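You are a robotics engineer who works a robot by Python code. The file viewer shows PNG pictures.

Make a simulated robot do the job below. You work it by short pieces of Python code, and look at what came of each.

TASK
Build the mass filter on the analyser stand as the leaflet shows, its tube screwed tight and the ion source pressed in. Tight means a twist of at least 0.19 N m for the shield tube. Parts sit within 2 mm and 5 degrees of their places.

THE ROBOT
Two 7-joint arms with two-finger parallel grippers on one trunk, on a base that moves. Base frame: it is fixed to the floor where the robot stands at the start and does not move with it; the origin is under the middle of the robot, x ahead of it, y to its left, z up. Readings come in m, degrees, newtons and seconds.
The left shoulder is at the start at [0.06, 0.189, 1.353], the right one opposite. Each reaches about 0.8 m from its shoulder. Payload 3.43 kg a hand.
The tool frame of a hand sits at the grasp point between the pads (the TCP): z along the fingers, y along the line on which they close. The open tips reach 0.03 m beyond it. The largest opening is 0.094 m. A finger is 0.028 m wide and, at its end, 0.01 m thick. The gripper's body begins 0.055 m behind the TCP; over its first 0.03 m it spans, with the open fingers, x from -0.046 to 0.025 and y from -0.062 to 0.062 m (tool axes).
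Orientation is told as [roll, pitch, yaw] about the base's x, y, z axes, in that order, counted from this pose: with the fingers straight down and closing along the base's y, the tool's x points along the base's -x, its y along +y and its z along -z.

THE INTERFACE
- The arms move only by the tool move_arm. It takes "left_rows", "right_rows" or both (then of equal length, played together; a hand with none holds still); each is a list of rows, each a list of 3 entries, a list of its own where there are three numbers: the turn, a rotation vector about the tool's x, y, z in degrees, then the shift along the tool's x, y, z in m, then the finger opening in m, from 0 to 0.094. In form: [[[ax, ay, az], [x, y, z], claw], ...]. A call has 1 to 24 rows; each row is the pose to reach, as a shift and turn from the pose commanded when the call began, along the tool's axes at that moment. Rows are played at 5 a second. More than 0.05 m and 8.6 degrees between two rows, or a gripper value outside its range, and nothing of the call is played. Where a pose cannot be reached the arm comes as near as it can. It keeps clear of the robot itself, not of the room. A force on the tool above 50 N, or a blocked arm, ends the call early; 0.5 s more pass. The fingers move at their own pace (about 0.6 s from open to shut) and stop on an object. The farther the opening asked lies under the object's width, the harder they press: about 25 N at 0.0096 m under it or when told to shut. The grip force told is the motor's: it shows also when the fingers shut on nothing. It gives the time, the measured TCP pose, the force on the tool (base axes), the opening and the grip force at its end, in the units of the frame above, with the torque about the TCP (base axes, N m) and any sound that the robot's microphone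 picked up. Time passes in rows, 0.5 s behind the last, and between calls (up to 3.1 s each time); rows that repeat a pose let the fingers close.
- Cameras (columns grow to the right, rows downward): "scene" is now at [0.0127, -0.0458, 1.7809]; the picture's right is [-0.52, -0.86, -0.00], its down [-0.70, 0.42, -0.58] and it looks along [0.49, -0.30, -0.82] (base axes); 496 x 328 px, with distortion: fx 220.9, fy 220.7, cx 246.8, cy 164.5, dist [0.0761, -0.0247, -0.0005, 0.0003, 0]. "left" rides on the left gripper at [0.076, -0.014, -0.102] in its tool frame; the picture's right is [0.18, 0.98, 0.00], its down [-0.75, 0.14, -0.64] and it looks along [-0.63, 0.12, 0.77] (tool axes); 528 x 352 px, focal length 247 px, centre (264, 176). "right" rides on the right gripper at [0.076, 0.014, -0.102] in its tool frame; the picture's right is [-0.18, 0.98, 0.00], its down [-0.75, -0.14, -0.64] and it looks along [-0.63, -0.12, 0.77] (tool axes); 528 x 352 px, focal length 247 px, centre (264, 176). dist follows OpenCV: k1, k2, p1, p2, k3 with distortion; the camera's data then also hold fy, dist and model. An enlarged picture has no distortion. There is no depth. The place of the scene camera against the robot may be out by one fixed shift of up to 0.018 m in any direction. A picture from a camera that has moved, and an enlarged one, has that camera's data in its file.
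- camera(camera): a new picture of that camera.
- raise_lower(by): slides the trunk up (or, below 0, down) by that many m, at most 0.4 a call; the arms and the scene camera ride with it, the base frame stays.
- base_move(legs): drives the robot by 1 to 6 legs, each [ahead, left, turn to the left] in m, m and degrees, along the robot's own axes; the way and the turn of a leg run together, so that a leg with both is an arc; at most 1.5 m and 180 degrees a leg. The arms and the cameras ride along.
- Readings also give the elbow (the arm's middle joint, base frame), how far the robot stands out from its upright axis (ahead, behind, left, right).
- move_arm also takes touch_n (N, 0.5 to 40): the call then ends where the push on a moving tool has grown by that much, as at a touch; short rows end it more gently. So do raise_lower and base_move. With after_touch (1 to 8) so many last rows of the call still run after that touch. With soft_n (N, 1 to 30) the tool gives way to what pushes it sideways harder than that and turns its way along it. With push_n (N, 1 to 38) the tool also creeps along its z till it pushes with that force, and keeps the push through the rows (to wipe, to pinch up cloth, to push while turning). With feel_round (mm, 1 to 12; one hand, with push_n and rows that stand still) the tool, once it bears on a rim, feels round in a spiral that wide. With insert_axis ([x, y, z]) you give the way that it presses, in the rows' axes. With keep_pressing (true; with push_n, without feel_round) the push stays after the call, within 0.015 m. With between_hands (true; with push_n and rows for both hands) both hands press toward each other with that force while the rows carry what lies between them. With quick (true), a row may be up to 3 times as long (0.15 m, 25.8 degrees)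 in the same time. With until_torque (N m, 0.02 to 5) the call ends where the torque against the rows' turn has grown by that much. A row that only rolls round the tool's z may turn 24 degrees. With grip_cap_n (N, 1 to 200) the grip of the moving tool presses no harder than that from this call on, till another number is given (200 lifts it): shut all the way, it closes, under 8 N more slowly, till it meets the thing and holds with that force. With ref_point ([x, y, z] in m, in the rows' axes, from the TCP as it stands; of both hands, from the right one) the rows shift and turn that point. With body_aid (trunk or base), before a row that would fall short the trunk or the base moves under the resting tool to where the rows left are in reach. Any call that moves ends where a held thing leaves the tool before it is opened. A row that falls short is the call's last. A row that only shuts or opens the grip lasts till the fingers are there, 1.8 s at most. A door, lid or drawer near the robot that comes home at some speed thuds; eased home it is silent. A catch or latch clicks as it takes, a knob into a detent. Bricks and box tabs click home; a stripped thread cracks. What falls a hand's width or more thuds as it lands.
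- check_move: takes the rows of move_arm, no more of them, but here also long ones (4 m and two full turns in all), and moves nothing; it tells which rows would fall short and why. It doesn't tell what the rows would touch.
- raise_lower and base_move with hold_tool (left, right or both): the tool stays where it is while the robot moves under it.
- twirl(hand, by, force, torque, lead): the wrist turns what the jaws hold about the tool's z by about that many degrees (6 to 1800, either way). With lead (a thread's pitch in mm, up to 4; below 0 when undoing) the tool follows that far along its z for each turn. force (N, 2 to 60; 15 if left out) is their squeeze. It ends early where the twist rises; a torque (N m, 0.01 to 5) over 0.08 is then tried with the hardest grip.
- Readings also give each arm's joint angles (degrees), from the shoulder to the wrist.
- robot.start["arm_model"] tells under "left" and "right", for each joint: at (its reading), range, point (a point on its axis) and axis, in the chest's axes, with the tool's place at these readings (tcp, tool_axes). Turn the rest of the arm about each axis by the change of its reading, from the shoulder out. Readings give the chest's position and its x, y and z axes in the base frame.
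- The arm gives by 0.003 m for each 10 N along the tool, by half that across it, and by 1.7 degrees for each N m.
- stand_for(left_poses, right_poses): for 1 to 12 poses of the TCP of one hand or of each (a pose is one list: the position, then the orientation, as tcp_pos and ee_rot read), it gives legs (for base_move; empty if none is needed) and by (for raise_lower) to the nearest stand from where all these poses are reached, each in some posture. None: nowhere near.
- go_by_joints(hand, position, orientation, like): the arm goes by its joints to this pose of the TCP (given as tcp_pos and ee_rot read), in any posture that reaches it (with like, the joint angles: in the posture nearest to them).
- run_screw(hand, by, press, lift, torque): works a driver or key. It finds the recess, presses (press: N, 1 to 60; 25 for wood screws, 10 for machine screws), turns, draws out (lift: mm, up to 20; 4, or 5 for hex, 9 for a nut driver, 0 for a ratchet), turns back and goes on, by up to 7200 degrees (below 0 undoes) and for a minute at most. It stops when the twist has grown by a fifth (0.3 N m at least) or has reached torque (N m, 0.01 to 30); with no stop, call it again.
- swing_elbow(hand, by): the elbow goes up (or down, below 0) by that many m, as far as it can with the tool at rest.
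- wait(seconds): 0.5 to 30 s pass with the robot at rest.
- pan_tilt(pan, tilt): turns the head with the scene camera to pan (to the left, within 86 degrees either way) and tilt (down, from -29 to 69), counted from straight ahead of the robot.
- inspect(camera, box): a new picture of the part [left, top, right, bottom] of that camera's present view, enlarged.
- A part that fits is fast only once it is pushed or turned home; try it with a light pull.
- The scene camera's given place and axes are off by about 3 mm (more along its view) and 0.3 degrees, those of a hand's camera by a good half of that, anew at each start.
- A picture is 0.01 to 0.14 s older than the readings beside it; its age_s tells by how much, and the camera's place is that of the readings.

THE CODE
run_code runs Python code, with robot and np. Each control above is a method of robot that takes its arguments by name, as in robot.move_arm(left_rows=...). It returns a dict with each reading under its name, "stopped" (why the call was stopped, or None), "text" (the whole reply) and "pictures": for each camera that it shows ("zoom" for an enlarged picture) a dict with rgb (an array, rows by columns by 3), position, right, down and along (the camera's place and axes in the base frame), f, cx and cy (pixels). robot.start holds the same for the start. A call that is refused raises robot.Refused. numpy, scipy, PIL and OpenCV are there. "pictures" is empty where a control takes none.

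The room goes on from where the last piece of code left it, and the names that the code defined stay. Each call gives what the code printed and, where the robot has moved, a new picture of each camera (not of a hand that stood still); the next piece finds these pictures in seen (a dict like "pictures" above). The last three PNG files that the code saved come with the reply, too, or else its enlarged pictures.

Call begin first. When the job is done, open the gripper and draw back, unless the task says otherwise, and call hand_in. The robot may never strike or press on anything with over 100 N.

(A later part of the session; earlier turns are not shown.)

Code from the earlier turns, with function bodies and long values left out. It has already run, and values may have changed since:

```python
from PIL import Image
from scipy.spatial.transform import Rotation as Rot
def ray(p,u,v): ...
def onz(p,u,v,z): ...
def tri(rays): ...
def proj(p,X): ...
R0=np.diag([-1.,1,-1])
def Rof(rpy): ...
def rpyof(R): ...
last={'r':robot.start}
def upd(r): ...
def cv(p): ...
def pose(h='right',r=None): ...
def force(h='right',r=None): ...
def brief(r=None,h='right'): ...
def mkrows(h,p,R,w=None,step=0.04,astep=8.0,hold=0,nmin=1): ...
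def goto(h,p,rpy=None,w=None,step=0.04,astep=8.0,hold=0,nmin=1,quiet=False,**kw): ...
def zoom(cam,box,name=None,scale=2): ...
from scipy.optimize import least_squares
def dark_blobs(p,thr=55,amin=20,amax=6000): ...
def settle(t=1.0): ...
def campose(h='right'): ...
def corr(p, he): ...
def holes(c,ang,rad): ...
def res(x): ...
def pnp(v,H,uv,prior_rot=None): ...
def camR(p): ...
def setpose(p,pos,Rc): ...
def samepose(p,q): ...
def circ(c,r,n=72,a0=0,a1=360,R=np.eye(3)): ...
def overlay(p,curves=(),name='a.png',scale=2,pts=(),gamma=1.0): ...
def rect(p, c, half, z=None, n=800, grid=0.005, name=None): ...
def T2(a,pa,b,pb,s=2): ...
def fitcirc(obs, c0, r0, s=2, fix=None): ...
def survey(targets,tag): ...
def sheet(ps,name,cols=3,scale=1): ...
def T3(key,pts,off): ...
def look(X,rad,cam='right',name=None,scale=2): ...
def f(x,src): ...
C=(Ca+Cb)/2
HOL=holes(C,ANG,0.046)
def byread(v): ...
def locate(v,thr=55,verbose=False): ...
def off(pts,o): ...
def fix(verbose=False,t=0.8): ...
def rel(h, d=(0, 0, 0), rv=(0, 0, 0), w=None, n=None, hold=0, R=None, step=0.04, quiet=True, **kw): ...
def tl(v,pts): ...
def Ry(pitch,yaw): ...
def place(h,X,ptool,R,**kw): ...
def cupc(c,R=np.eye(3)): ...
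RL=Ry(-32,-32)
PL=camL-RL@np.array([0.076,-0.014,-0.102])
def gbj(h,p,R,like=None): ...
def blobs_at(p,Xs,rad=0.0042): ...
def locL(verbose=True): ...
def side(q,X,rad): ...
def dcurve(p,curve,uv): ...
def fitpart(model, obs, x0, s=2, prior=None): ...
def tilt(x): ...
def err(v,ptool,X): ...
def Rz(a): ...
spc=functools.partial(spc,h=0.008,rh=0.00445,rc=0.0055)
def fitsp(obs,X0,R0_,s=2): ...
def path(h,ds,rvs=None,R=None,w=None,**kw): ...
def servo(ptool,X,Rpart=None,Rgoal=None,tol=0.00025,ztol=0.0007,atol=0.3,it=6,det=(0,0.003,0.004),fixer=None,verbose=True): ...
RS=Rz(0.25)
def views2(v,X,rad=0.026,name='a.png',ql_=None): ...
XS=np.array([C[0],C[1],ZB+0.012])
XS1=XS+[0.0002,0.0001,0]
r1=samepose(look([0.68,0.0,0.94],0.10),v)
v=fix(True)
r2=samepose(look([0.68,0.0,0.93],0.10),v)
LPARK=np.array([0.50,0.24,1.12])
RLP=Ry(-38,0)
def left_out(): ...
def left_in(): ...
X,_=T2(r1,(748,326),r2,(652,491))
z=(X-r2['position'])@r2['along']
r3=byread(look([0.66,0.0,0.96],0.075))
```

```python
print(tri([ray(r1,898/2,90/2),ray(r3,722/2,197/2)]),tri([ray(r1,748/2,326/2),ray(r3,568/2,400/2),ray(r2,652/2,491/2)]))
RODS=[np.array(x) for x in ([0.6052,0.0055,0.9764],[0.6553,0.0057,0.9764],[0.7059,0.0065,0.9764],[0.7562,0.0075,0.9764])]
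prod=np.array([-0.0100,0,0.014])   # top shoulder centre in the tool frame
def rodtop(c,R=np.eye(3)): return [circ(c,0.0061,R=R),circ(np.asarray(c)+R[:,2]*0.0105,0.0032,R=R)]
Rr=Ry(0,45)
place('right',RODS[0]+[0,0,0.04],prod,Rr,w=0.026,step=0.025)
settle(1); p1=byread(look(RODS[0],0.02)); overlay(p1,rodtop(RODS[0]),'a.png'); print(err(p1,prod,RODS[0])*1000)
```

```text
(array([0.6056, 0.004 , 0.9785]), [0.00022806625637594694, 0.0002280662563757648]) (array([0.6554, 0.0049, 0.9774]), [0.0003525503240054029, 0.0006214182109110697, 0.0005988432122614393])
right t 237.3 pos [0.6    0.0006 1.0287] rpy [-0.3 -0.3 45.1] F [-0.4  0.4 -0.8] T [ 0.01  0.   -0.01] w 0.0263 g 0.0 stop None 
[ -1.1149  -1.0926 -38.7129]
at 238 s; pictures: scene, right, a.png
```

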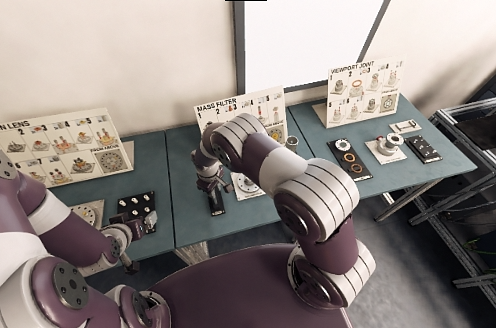

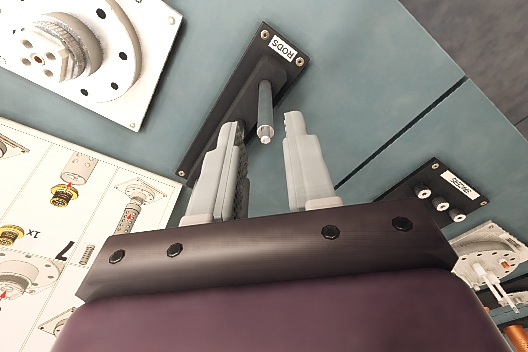

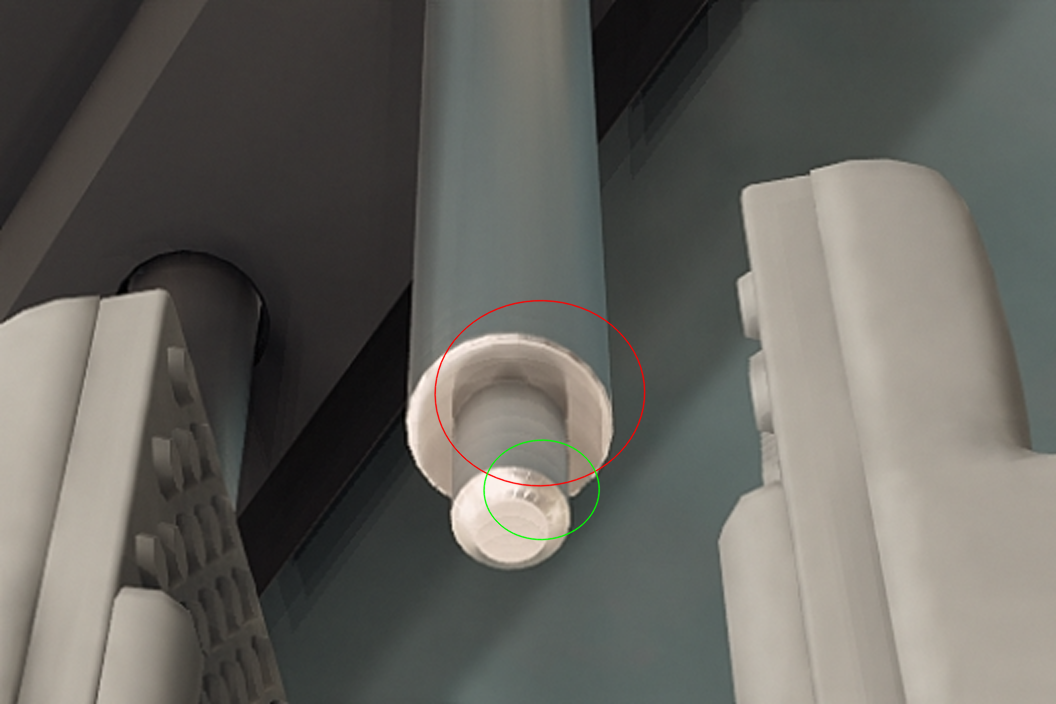

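```python
vv=look(C,0.062); v=locate(vv,verbose=True); overlay(v,[circ(h,0.0042) for h in HOL],'b.png')
p1v=samepose(p1,v)
print(tri([ray(r1,898/2,90/2),ray(p1v,509/2,422/2)]), onz(p1v,509/2,422/2,0.9768), onz(p1,509/2,422/2,0.9768))
x,e=fitcirc([(p1v,[(406,422),(612,422),(512,333),(440,362),(585,365),(590,484),(432,484)])],RODS[0],0.006,fix={3:0.006}); print(x,e)
```

```text
locate n 4 shift [ 1.06 -1.24 -0.32] rot [0.02 0.01 0.05] err 0.01
(array([0.6054, 0.0048, 0.9772]), [2.8980661913851845e-05, 2.898066191380555e-05]) [0.6056 0.0049 0.9768] [0.6075 0.0049 0.9768]
[0.6057 0.0051 0.977  0.006 ] [ 0.06 -0.06  0.15 -0.12 -0.07  0.07 -0.04 -0.  ]
at 238 s; pictures: b.png
```

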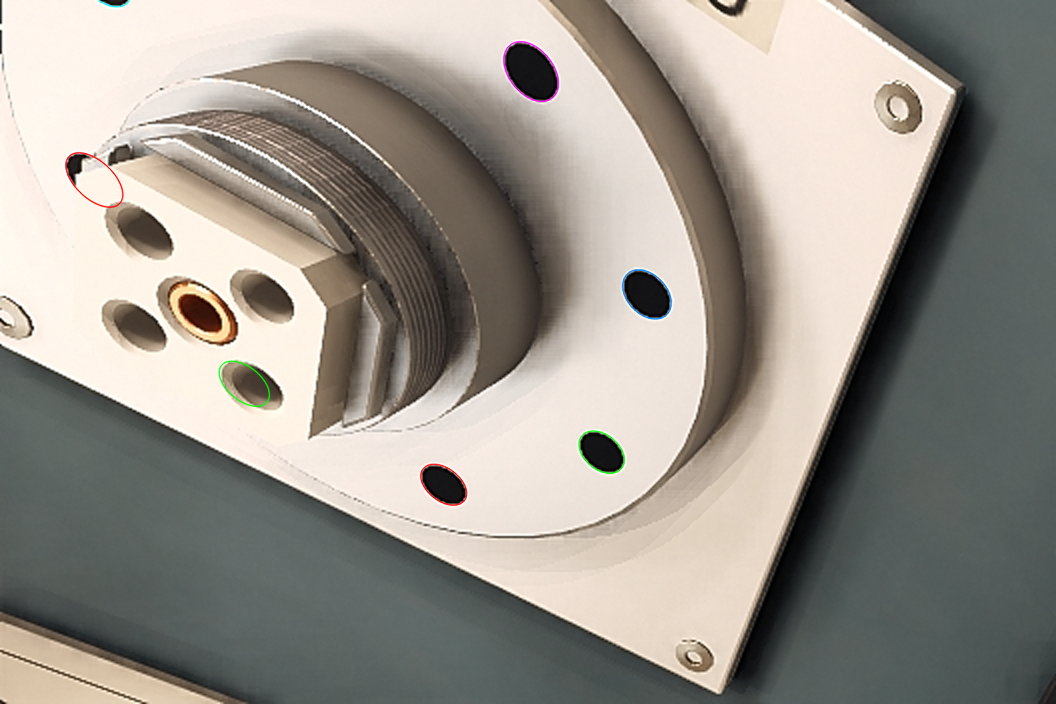

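```python
RODS[0]=np.array([0.6056,0.0049,0.9770])
prod=np.array([-0.0100,-0.0004,0.014])
def rodtop(c,R=np.eye(3)): return [circ(c,0.006,R=R),circ(np.asarray(c)+R[:,2]*0.0095,0.00325,R=R)]
def servo(ptool,X,Rpart=None,Rgoal=None,tol=0.00025,ztol=0.0007,atol=0.3,it=6,amp=0.002,fixer=None,verbose=True,gain=1.0,up=0.002):
    fixer=fixer or fix
    for i in range(it+1):
        v=fixer(); rv=np.zeros(3)
        if Rgoal is not None: rv=Rot.from_matrix(Rgoal@(v['R']@Rpart).T).as_rotvec(degrees=True)
        e=err(v,ptool,X)
        if verbose: print(' servo',i,np.round(e*1000,2),np.round(rv,2),v.get('n'))
        if (np.linalg.norm(e[:2])<tol and abs(e[2])<ztol and np.abs(rv).max()<atol) or i==it: return v
        if np.abs(rv).max()<atol*0.9 or i>=3: rv=np.zeros(3); atol=max(atol,0.6) if i>=3 else atol
        Rn=Rot.from_rotvec(rv,degrees=True).as_matrix()@v['R']
        d=np.asarray(X)-Rn@ptool-v['tcp']
        if i>=2: d=d*0.8
        n=int(np.ceil(np.linalg.norm(d)/0.01))
        A=np.array([0.5,1,0])*amp; U=np.array([0,0,up])
        ds=[(d+U)*(k+1)/n for k in range(n)]+[d+U+A,d+U+A,d+U-0.7*A,d+U-0.7*A,d+0.6*U+0.45*A,d+0.3*U+0.45*A,d-0.2*A,d]
        rs=[rv*(k+1)/n for k in range(n)]+[rv]*8
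        path('right',ds,rs,R=v['R'])
v=servo(prod,RODS[0],R0,Rz(45),tol=0.0004,atol=0.4)
p1=samepose(look(RODS[0],0.02),v); overlay(p1,rodtop(RODS[0]),'a.png')
```

```text
servo 0 [  0.55  -1.66 -37.48] [-0.08  0.34 -0.04] 4
 servo 1 [-0.19  0.67 -0.88] [-0.11  0.36 -0.06] 4
 servo 2 [ 0.82  0.27 -0.01] [-0.08  0.34 -0.05] 4
 servo 3 [-0.78 -0.33  0.03] [-0.12  0.33 -0.06] 4
 servo 4 [-0.07 -0.33  0.33] [-0.12  0.33 -0.04] 4
at 250 s; pictures: scene, right, a.png
```

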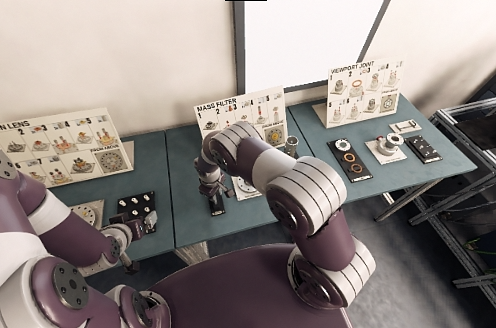

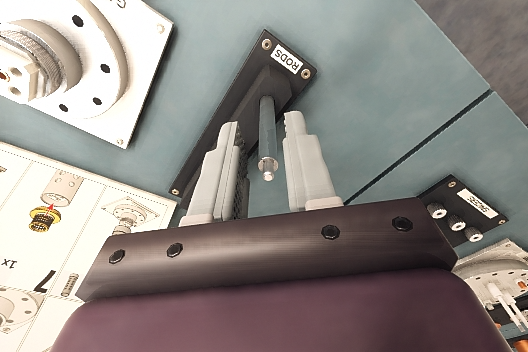

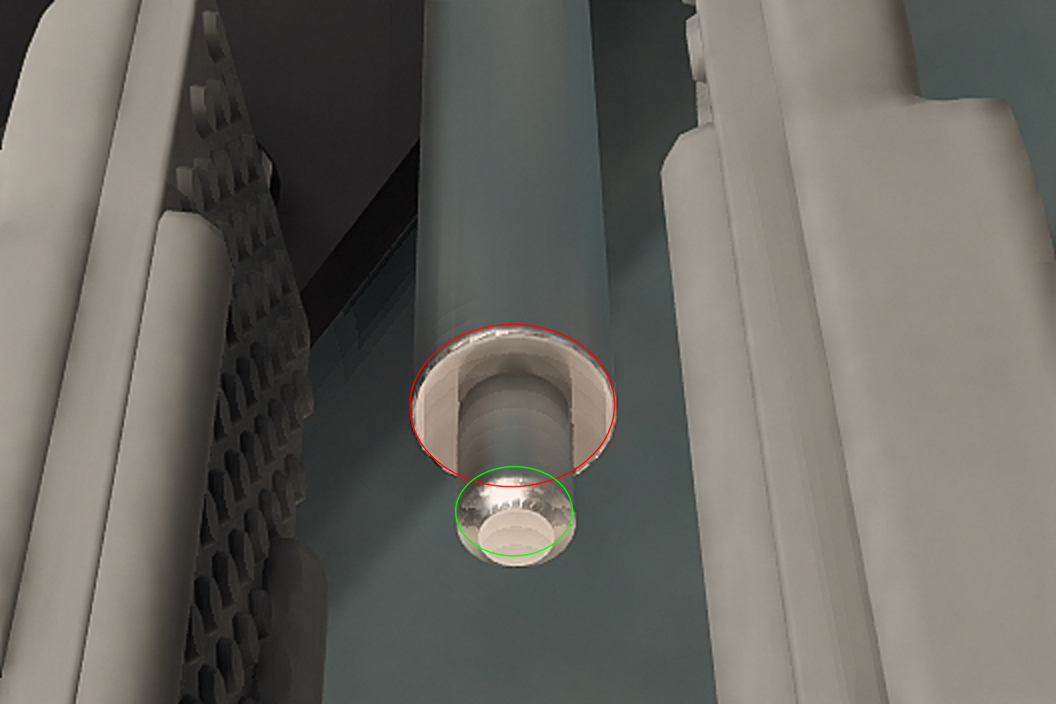

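```python
rel('right',w=0.0,hold=6,grip_cap_n=22,quiet=False)
rel('right',[0,0,0.045],step=0.008,touch_n=8,quiet=False)
rel('right',[0,0,0.055],step=0.02,quiet=False)
p,R=pose(); p2=byread(look(p+R@prod,0.02)); overlay(p2,rodtop(p2['tcp']+p2['R']@prod),'a.png')
look([0.605,0.005,1.0],0.09,'scene','b.png')
```

```text
right t 252.6 pos [ 0.6008 -0.0023  0.9919] rpy [-0.1 -0.1 44.7] F [-0.2 -0.3  0.6] T [-0.01 -0.    0.02] w 0.0111 g 20.6 stop None 
right t 254.9 pos [ 0.5979 -0.0019  1.0346] rpy [-0.1  0.  44.7] F [-0.7 -0.2 -1. ] T [ 0.03 -0.03  0.02] w 0.0111 g 20.9 stop None 
right t 256.0 pos [ 0.5991 -0.0011  1.0922] rpy [-0.1 -0.1 44.7] F [-0.   0.1 -1.1] T [-0.01  0.01  0.  ] w 0.0111 g 21.4 stop None
at 256 s; pictures: scene, right, a.png, b.png
```

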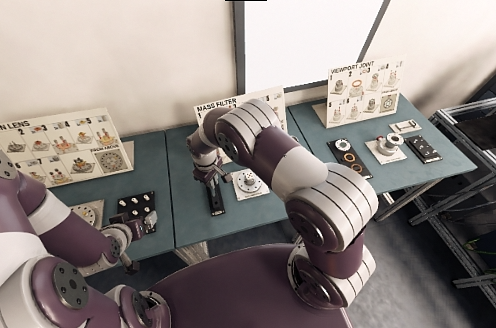

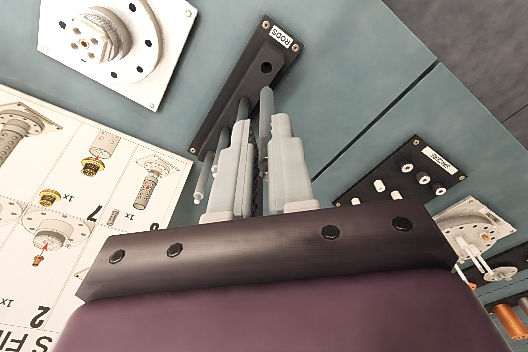

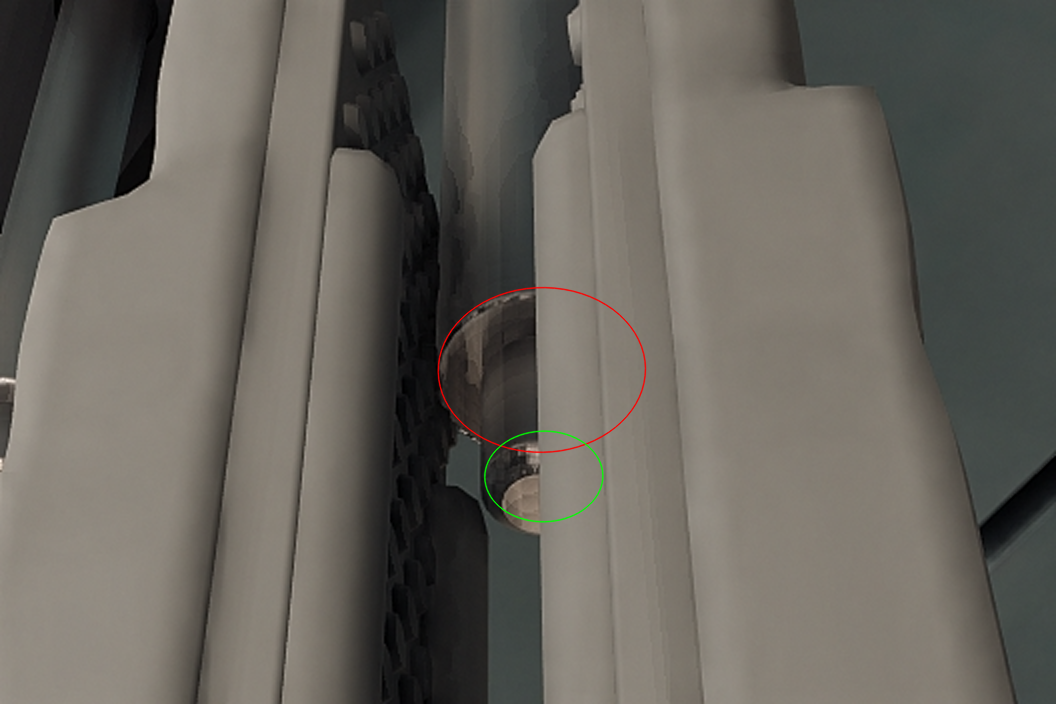

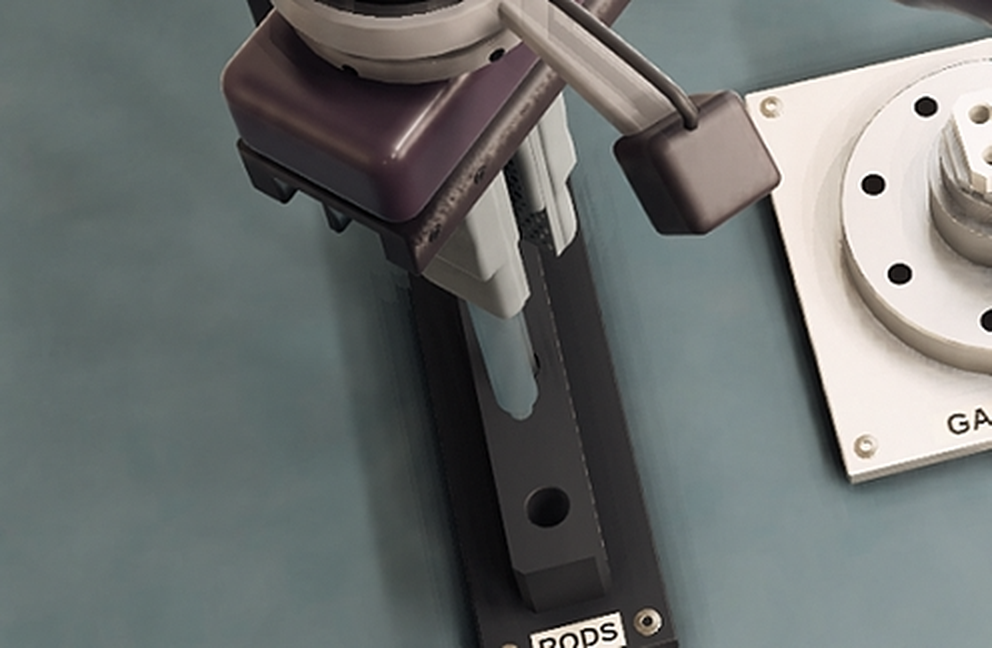

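```python
HS={k:XS1+RS@np.array([sx*0.008,sy*0.008,0]) for k,(sx,sy) in dict(FL=(1,1),FR=(1,-1),NR=(-1,-1),NL=(-1,1)).items()}
goto('right',[0.62,-0.08,1.09],Rr,quiet=True)
place('right',HS['FL']+[0,0,0.135],prod,Rr,step=0.025)
left_in()
v=fix(True,t=1.2); ql=locL()
Xb=v['tcp']+v['R']@(prod+[0,0,0.115])
a=samepose(look(Xb,0.025),v); b=side(ql,Xb-[0,0,0.0],0.03)
def rodbot(c,R=np.eye(3)):
    # c: centre of the lower tip
    c=np.asarray(c); z=R[:,2]
    return [circ(c,0.0021,R=R),circ(c+z*0.0015,0.00325,R=R),circ(c+z*0.0115,0.006,R=R)]
hc=[circ(h,0.00445) for h in HS.values()]
overlay(a,rodbot(Xb)+hc,'a.png'); overlay(b,rodbot(Xb)+hc,'b.png')
```

```text
right t 258.7 pos [ 0.6812 -0.1637  1.0678] rpy [-0.1 -0.2 44.9] F [ 0.4  0.1 -1.1] T [ 0.   -0.01  0.01] w 0.0111 g 20.9 stop None 
left t 262.3 pos [ 0.5159 -0.0877  0.9669] rpy [ -0.2 -31.8 -31.7] F [-0.1  0.4 -0.3] T [ 0.01  0.   -0.01] w 0.0935 g 0.2 stop None 
locate n 7 shift [-0.02 -0.44 -0.47] rot [0.04 0.02 0.02] err 0.011
left n 5 shift [-2.92 -1.82 -2.42] rot [-0.15  0.14 -0.12] err 0.027
at 263 s; pictures: scene, right, left, a.png, b.png
```

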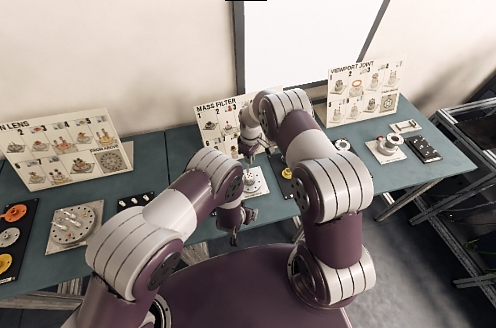

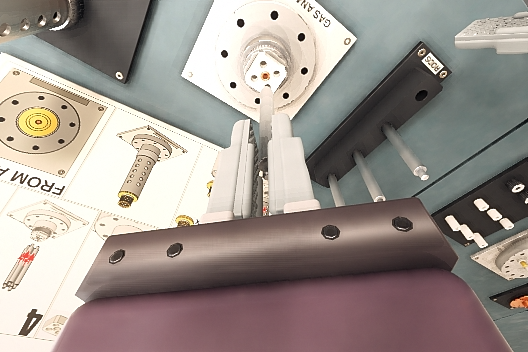

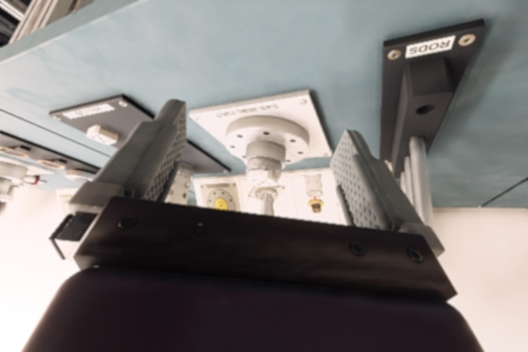

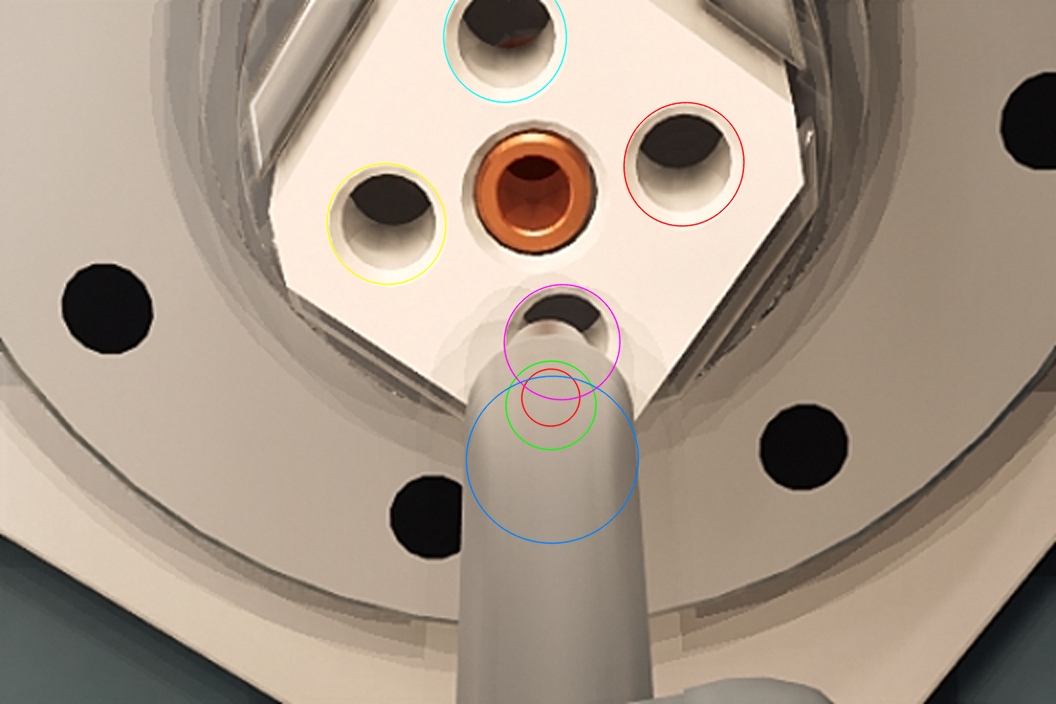

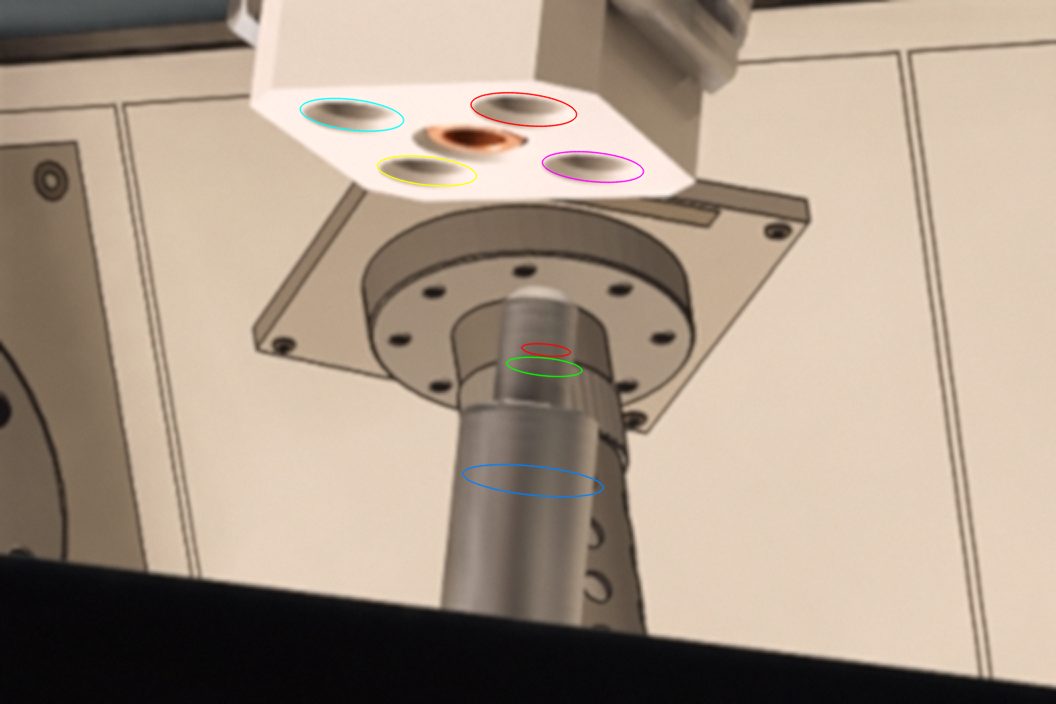

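```python
def linedist(p,uv,X,ax,s=2):
    o,d=ray(p,uv[0]/s,uv[1]/s); n=np.cross(d,ax); n/=np.linalg.norm(n); return abs((o-X)@n)
def Rfromz(z):
    z=z/np.linalg.norm(z); x=np.cross([0,1,0],z); x/=np.linalg.norm(x); return np.stack([x,np.cross(z,x),z],1)
def fitrod(top,X0,sil,edges):
    def f(x):
        ax=(top-x)/np.linalg.norm(top-x); cs=rodbot(x,Rfromz(ax))
        return [(linedist(p,uv,x,ax)-r)*1000 for p,r,pts in sil for uv in pts]+[dcurve(p,cs[k],np.array(uv)/2) for p,k,uv in edges]
    q=least_squares(f,X0,x_scale=1e-3); return q.x,np.round(q.fun,2)
top=v['tcp']+v['R']@prod
Xt,e=fitrod(top,Xb-[0,0,0.005],[(b,0.00325,[(502,330),(577,335)]),(b,0.006,[(459,430),(443,600),(598,440),(583,615)]),(a,0.006,[(465,420),(457,690),(634,420),(652,690)])],[(b,0,(540,287)),(b,2,(530,402)),(a,2,(550,334)),(a,1,(550,319))])
print((Xt-HS['FL'])*1000,e,np.linalg.norm(top-Xt))
ptip=v['R'].T@(Xt-v['tcp']); print(ptip)
Rrod=v['R'].T@Rfromz(top-Xt)
overlay(a,rodbot(Xt)+hc,'a.png'); overlay(b,rodbot(Xt)+hc,'b.png')
```

```text
[-1.9739 -2.7717 11.6927] [-0.11  0.09 -0.06 -0.19 -0.04  0.03  0.    0.05 -0.06 -0.17 -0.3   0.16  0.15  0.24] 0.12020298071731401
[-0.0091 -0.0004  0.1342]
at 263 s; pictures: a.png, b.png
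```

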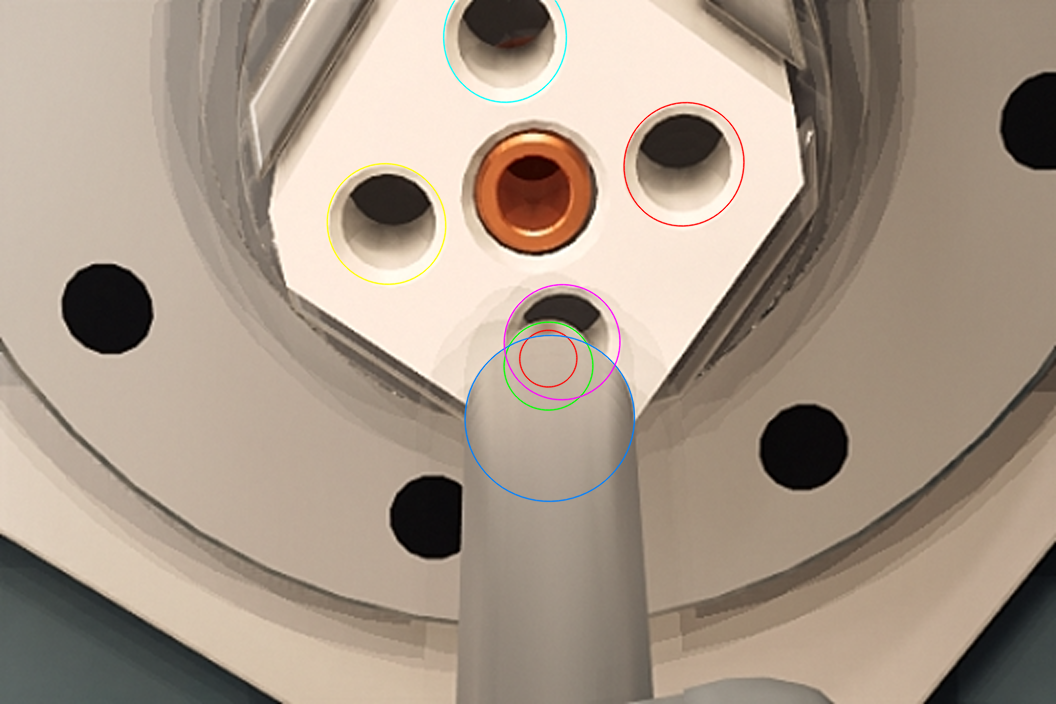

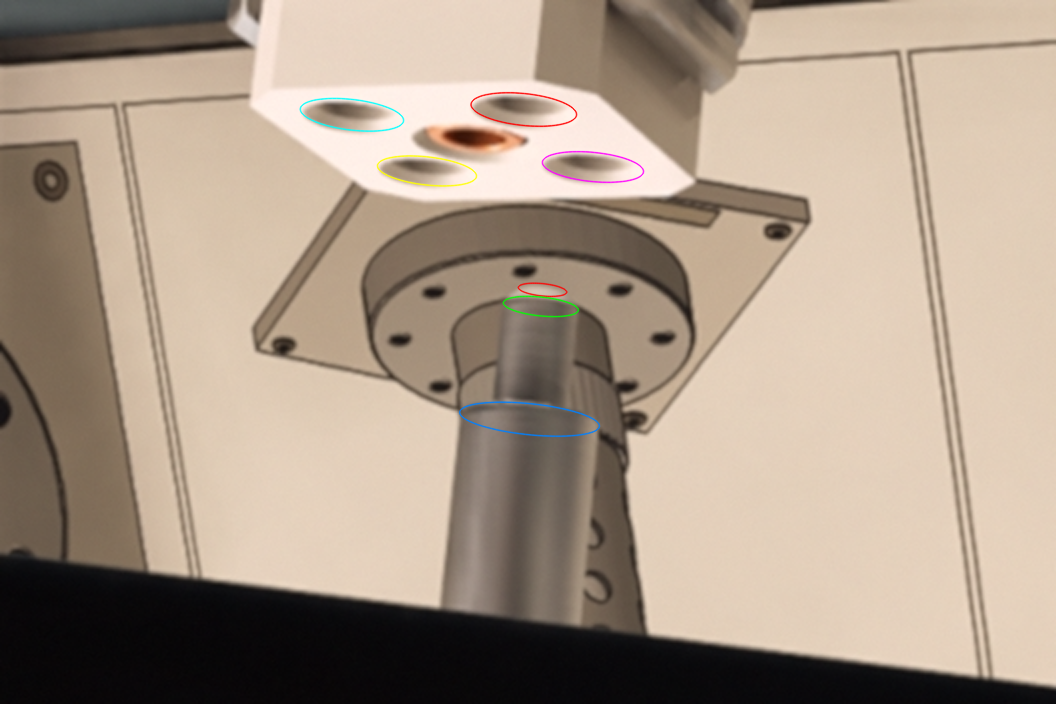

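```python
def insert_rod(key,ptip,Rrod,yaw):
    H=HS[key]
    v=servo(ptip,H+[0,0,0.003],tol=0.0005,ztol=0.001,it=5)
    print('tilt',np.degrees((v['R']@Rrod)[:2,2]))
    e=err(v,ptip,H)
    rel('right',[e[0]*0.5,e[1]*0.5,e[2]-0.005],n=5,touch_n=4,R=v['R'],quiet=False)
    v=fix(); e=err(v,ptip,H); print(e*1000); brief()
    return v,e
v,e=insert_rod('FL',ptip,Rrod,45)
a,b=views2(v,HS['FL']+[0,0,0.005],0.022)
```

```text
servo 0 [ 2.    2.77 -8.69] [0. 0. 0.] 7
 servo 1 [-0.7  -1.13 -1.53] [0. 0. 0.] 8
 servo 2 [-0.06 -0.1   0.19] [0. 0. 0.] 8
tilt [0.1795 0.1041]
right t 271.9 pos [ 0.6826 -0.1617  1.0506] rpy [-0.  -0.2 44.9] F [-0.2 -0.2 -0.7] T [-0.05 -0.04  0.01] w 0.0111 g 21.3 stop None 
[-0.0511 -0.6159  4.7116]
right t 272.7 pos [ 0.6826 -0.1617  1.0507] rpy [-0.  -0.2 44.9] F [ 0.1  0.1 -1.6] T [-0.08 -0.02  0.  ] w 0.0111 g 20.5 stop None
at 273 s; pictures: scene, right, a.png
```

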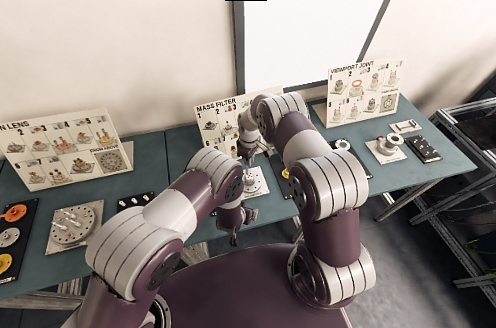

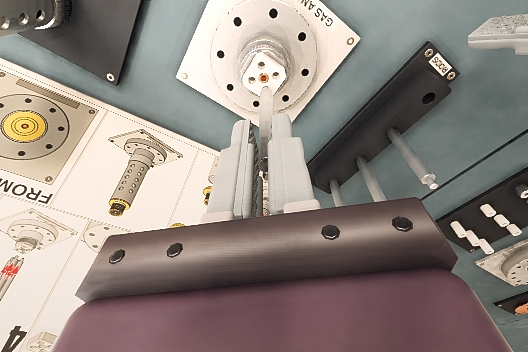

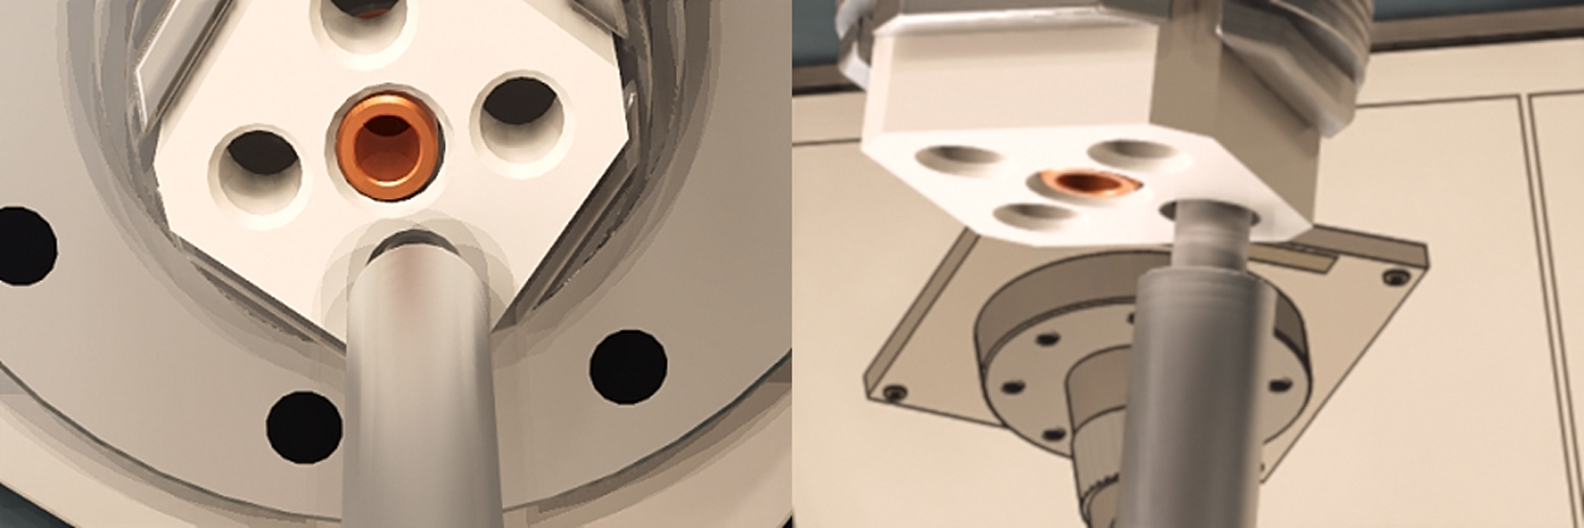

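```python
rel('right',[e[0]*0.6,e[1]*0.6,-0.0085],n=8,touch_n=4,R=v['R'],quiet=False)
v=fix(); e=err(v,ptip,HS['FL']); print(e*1000); brief()
a,b=views2(v,HS['FL']+[0,0,0.005],0.022)
```

```text
right t 275.1 pos [ 0.6824 -0.1643  1.0445] rpy [ 0.1 -0.2 44.8] F [-0.4 -0.4  0.1] T [ 0.04 -0.    0.04] w 0.0111 g 20.7 stop stopped in row 8 (right hand): the force on the tool changed by as much as was asked; the commanded pose now lies on the row's line, as far along as the tool got 
[-0.4295  0.601  11.0007]
right t 275.9 pos [ 0.6825 -0.1639  1.0445] rpy [-0.  -0.1 44.8] F [-1.4 -0.5 -0.2] T [-0.03  0.04 -0.03] w 0.0111 g 20.9 stop None
at 276 s; pictures: scene, right, a.png
```

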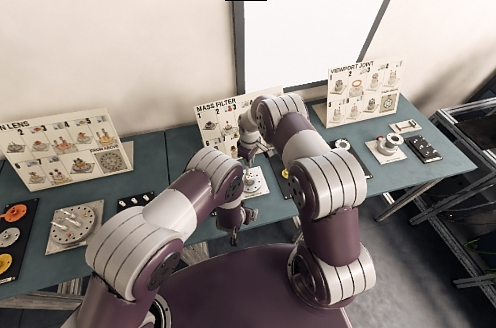

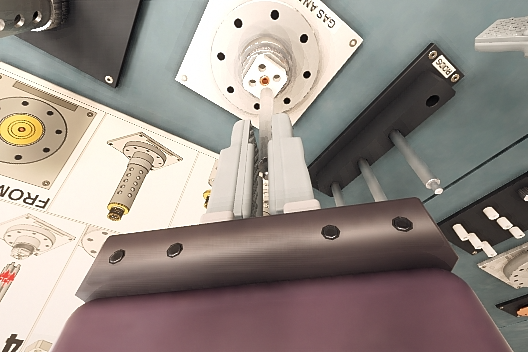

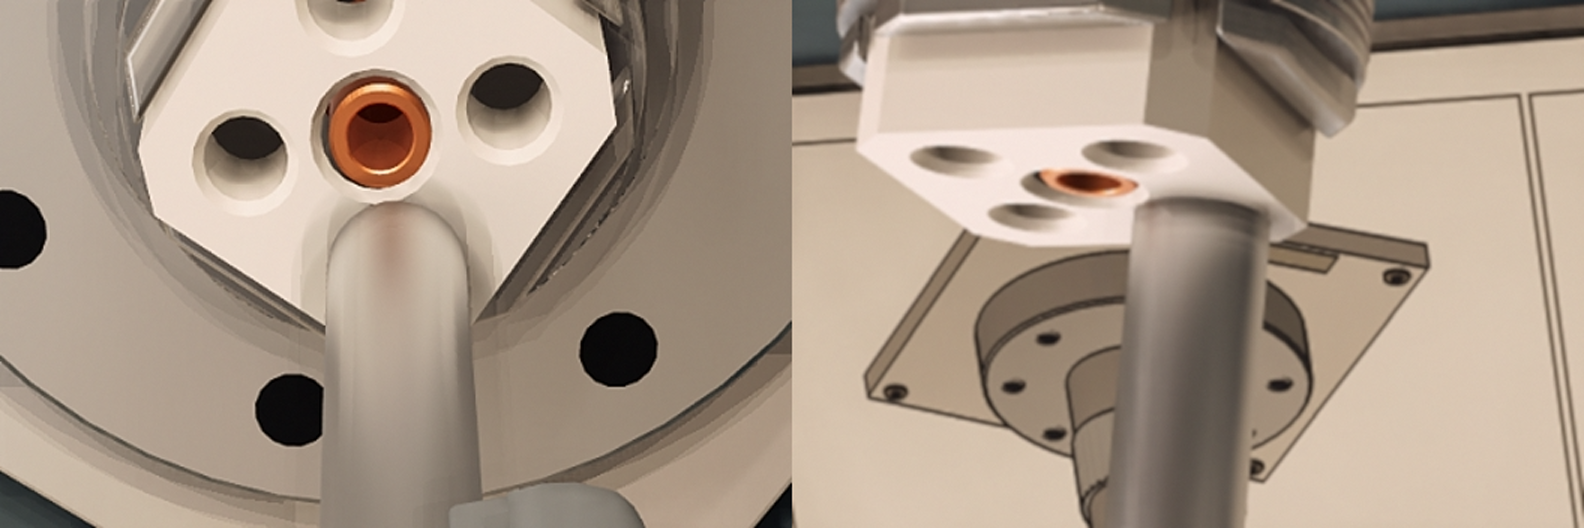

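```python
def release_rod(v):
    rel('right',w=0.022,hold=3,quiet=False)
    rel('right',[0,0,0.035],step=0.012,R=v['R'])
    rel('right',[0,0,0.02],R=v['R'],w=0.04)
release_rod(v)
v=fix(True); ql=locL()
LR=0.109
a=samepose(look(XS+[0,0,0.0],0.03),v); a2=samepose(look(XS+[0,0,LR],0.025),v); b=side(ql,XS,0.024)
oa=overlay(a,spc(XS1,RS),None); ob=overlay(a2,rodtop(HS['FL']+[0,0,LR]),None)
Image.fromarray(oa).save('a.png'); Image.fromarray(ob).save('b.png')
```

```text
right t 277.1 pos [ 0.6822 -0.1638  1.0443] rpy [ 0.1 -0.1 44.8] F [ 0.3  0.1 -0.4] T [0.02 0.02 0.01] w 0.0222 g 0.0 stop None 
locate n 7 shift [-1.31  0.   -0.13] rot [-0.01  0.02  0.01] err 0.006
left n 5 shift [-2.89 -1.8  -2.4 ] rot [-0.15  0.14 -0.12] err 0.026
at 280 s; pictures: scene, right, a.png, b.png
```

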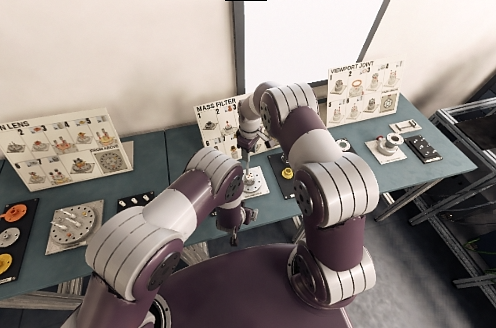

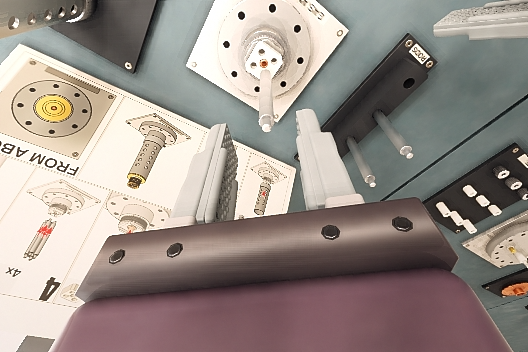

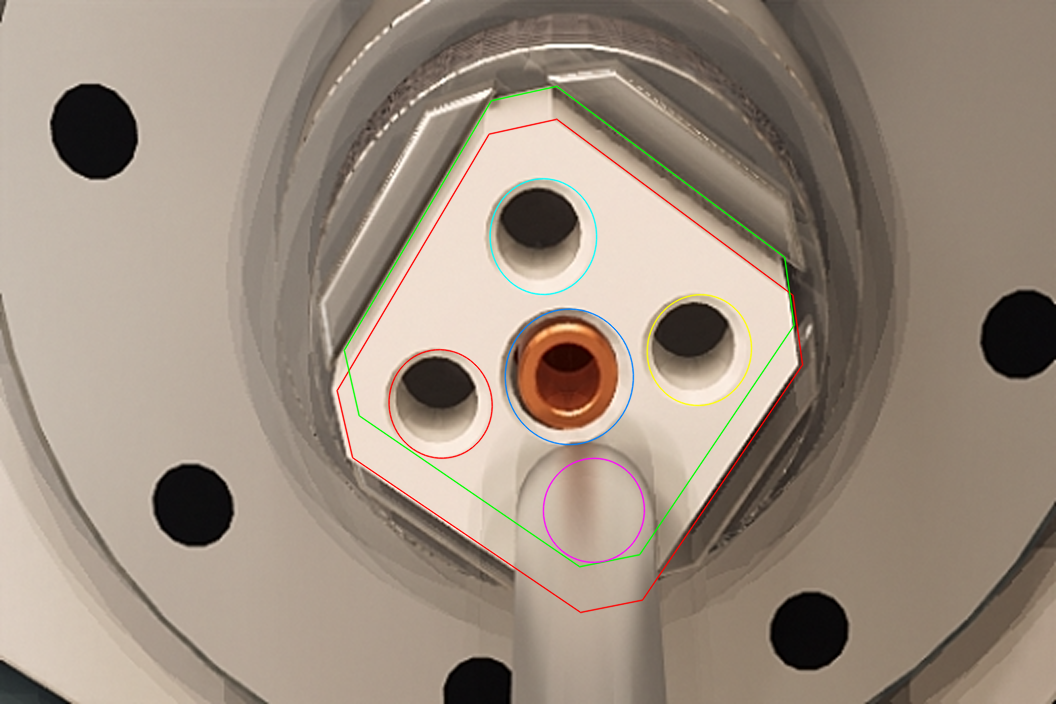

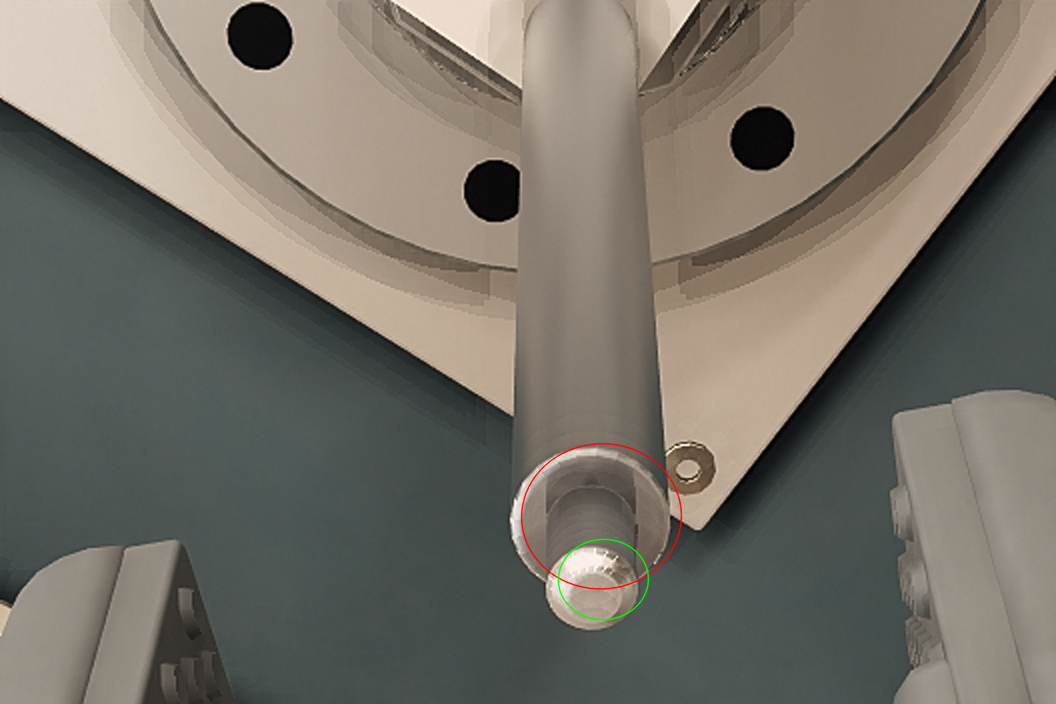

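```python
XS1=XS+[0.0002,-0.0002,0]
HS={k:XS1+RS@np.array([sx*0.008,sy*0.008,0]) for k,(sx,sy) in dict(FL=(1,1),FR=(1,-1),NR=(-1,-1),NL=(-1,1)).items()}
hc=[circ(h,0.00445) for h in HS.values()]
left_out()
RODS[1]=np.array([0.6555,0.0054,0.977]); RODS[2]=np.array([0.7060,0.0062,0.977]); RODS[3]=np.array([0.7562,0.007,0.977])
def above_rod(i,yaw):
    p,R=pose(); goto('right',[p[0],p[1],max(p[2],1.10)],R,w=0.026,quiet=True)
    place('right',RODS[i]+[0,0,0.11],prod,Ry(0,yaw),quiet=True)
    place('right',RODS[i]+[0,0,0.035],prod,Ry(0,yaw),step=0.025)
    v=fix(True); p=samepose(look(RODS[i],0.02),v); overlay(p,rodtop(RODS[i]),'a.png'); return v,p
v,p1=above_rod(1,10)
```

```text
left t 283.6 pos [0.4993 0.2406 1.1214] rpy [ -0.  -38.2   0. ] F [-0.  -0.4  0. ] T [0.03 0.01 0.03] w 0.0935 g 0.0 stop None 
right t 287.9 pos [0.6453 0.0036 1.0278] rpy [-0.1  0.  10.2] F [-0.2 -0.6  0.2] T [-0.01  0.04  0.02] w 0.026 g 0.1 stop None 
locate n 6 shift [-0.01  0.27  0.47] rot [-0.05  0.04  0.07] err 0.014
at 289 s; pictures: scene, right, left, a.png
```

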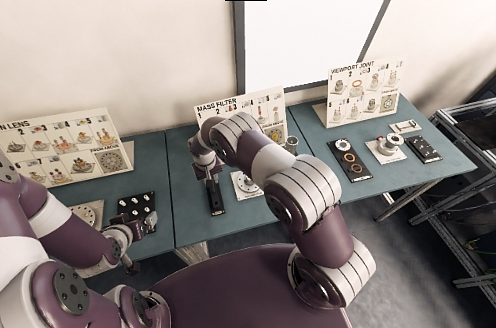

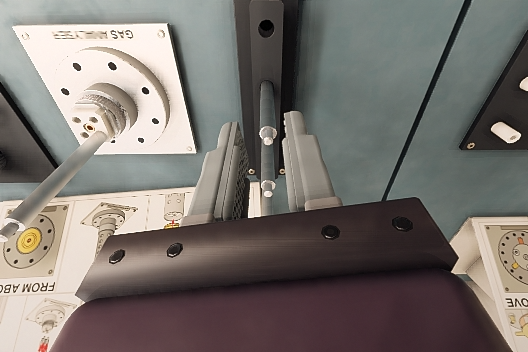

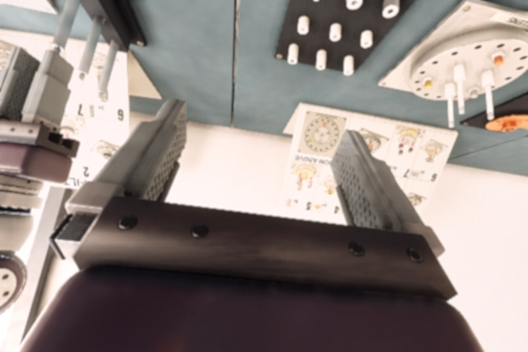

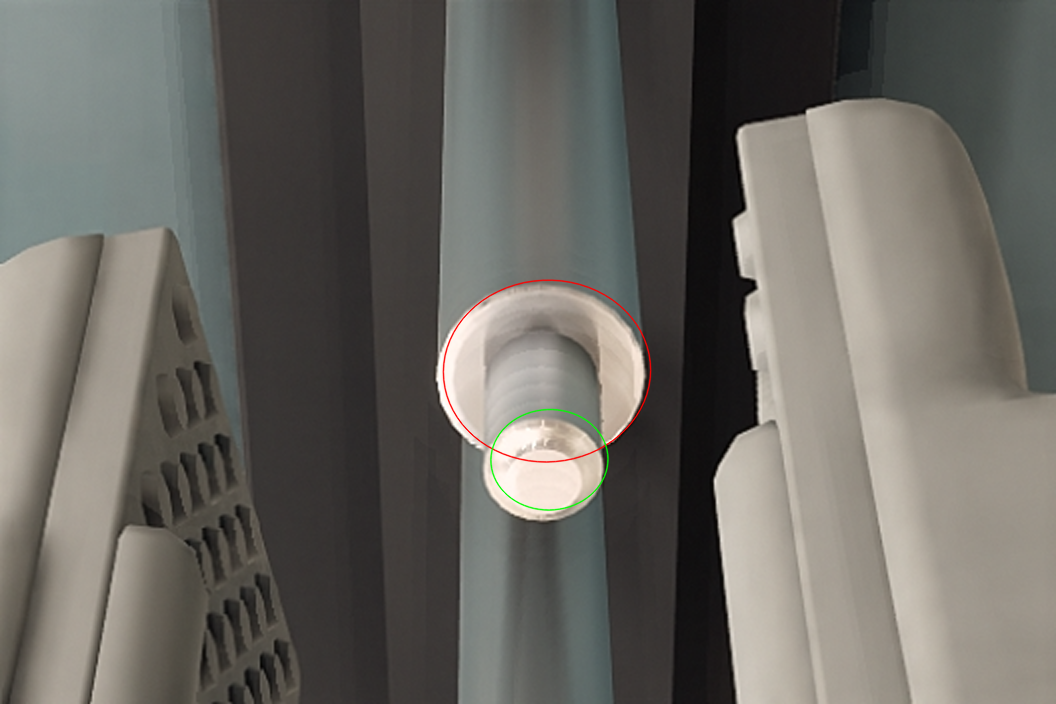

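```python
def rodtop(c,R=np.eye(3)): return [circ(c,0.006,R=R),circ(np.asarray(c)+R[:,2]*0.0103,0.00325,R=R)]
RODS[1]=onz(p1,541/2,374/2,0.977); print(RODS[1])
def pick_rod(i,yaw):
    v=servo(prod,RODS[i],R0,Rz(yaw),tol=0.0005,atol=0.45,it=5)
    rel('right',w=0.0,hold=6,grip_cap_n=22,quiet=False)
    rel('right',[0,0,0.045],step=0.008,touch_n=8,quiet=False)
    rel('right',[0,0,0.055],step=0.02,quiet=False)
pick_rod(1,10)
zc=1.092
goto('right',[0.63,-0.09,zc],Ry(0,30),quiet=True)
goto('right',[0.63,-0.19,zc],Ry(0,45),quiet=True)
place('right',HS['FR']+[-0.014,-0.014,0.025],ptip,Ry(0,45),step=0.02)
left_in()
def meas_rod(ptip):
    global ql
    v=fix(True,t=1.2); ql=locL()
    Xb=v['tcp']+v['R']@ptip
    a=samepose(look(Xb,0.025),v); b=side(ql,Xb-[0,0,0.004],0.03)
    overlay(a,rodbot(Xb)+hc,'a.png'); overlay(b,rodbot(Xb)+hc,'b.png')
    return v,a,b,Xb
v,a,b,Xb=meas_rod(ptip)
```

```text
[0.6556 0.0051 0.977 ]
 servo 0 [ -0.5    0.29 -36.41] [-0.02  0.1  -0.19] 6
 servo 1 [-0.5  -0.13  1.57] [ 0.    0.12 -0.18] 6
 servo 2 [ 0.44  0.12 -0.85] [-0.03  0.12 -0.2 ] 6
 servo 3 [ 0.17  0.09 -0.56] [-0.01  0.12 -0.19] 6
right t 300.3 pos [0.6451 0.0044 0.9922] rpy [-0.2  0.1 10.2] F [ 0.8 -0.2  0.3] T [ 0.01  0.01 -0.01] w 0.0111 g 21.3 stop None 
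right t 302.5 pos [0.6455 0.0035 1.0382] rpy [-0.2  0.1 10.2] F [-0.9 -0.5 -1.4] T [-0.04 -0.01  0.  ] w 0.0111 g 20.9 stop None 
right t 303.5 pos [0.6461 0.0023 1.0936] rpy [-0.2  0.1 10.2] F [-0.2 -0.2 -1.9] T [-0.04 -0.01  0.  ] w 0.0111 g 21.9 stop None 
right t 306.7 pos [ 0.6686 -0.1946  1.079 ] rpy [-0.1  0.1 45.1] F [-0.6  0.2  0.2] T [ 0.01 -0.03  0.03] w 0.0111 g 21.3 stop None 
left t 310.7 pos [ 0.5122 -0.0888  0.9684] rpy [  0.3 -32.  -32.1] F [-0.  -0.4  0.4] T [-0.01  0.03  0.01] w 0.0935 g 0.1 stop None 
locate n 7 shift [ 0.22 -0.14 -0.2 ] rot [-0.05  0.09 -0.09] err 0.017
left n 5 shift [-2.35 -1.31 -3.23] rot [-0.12  0.17 -0.15] err 0.03
at 312 s; pictures: scene, right, left, a.png, b.png
```

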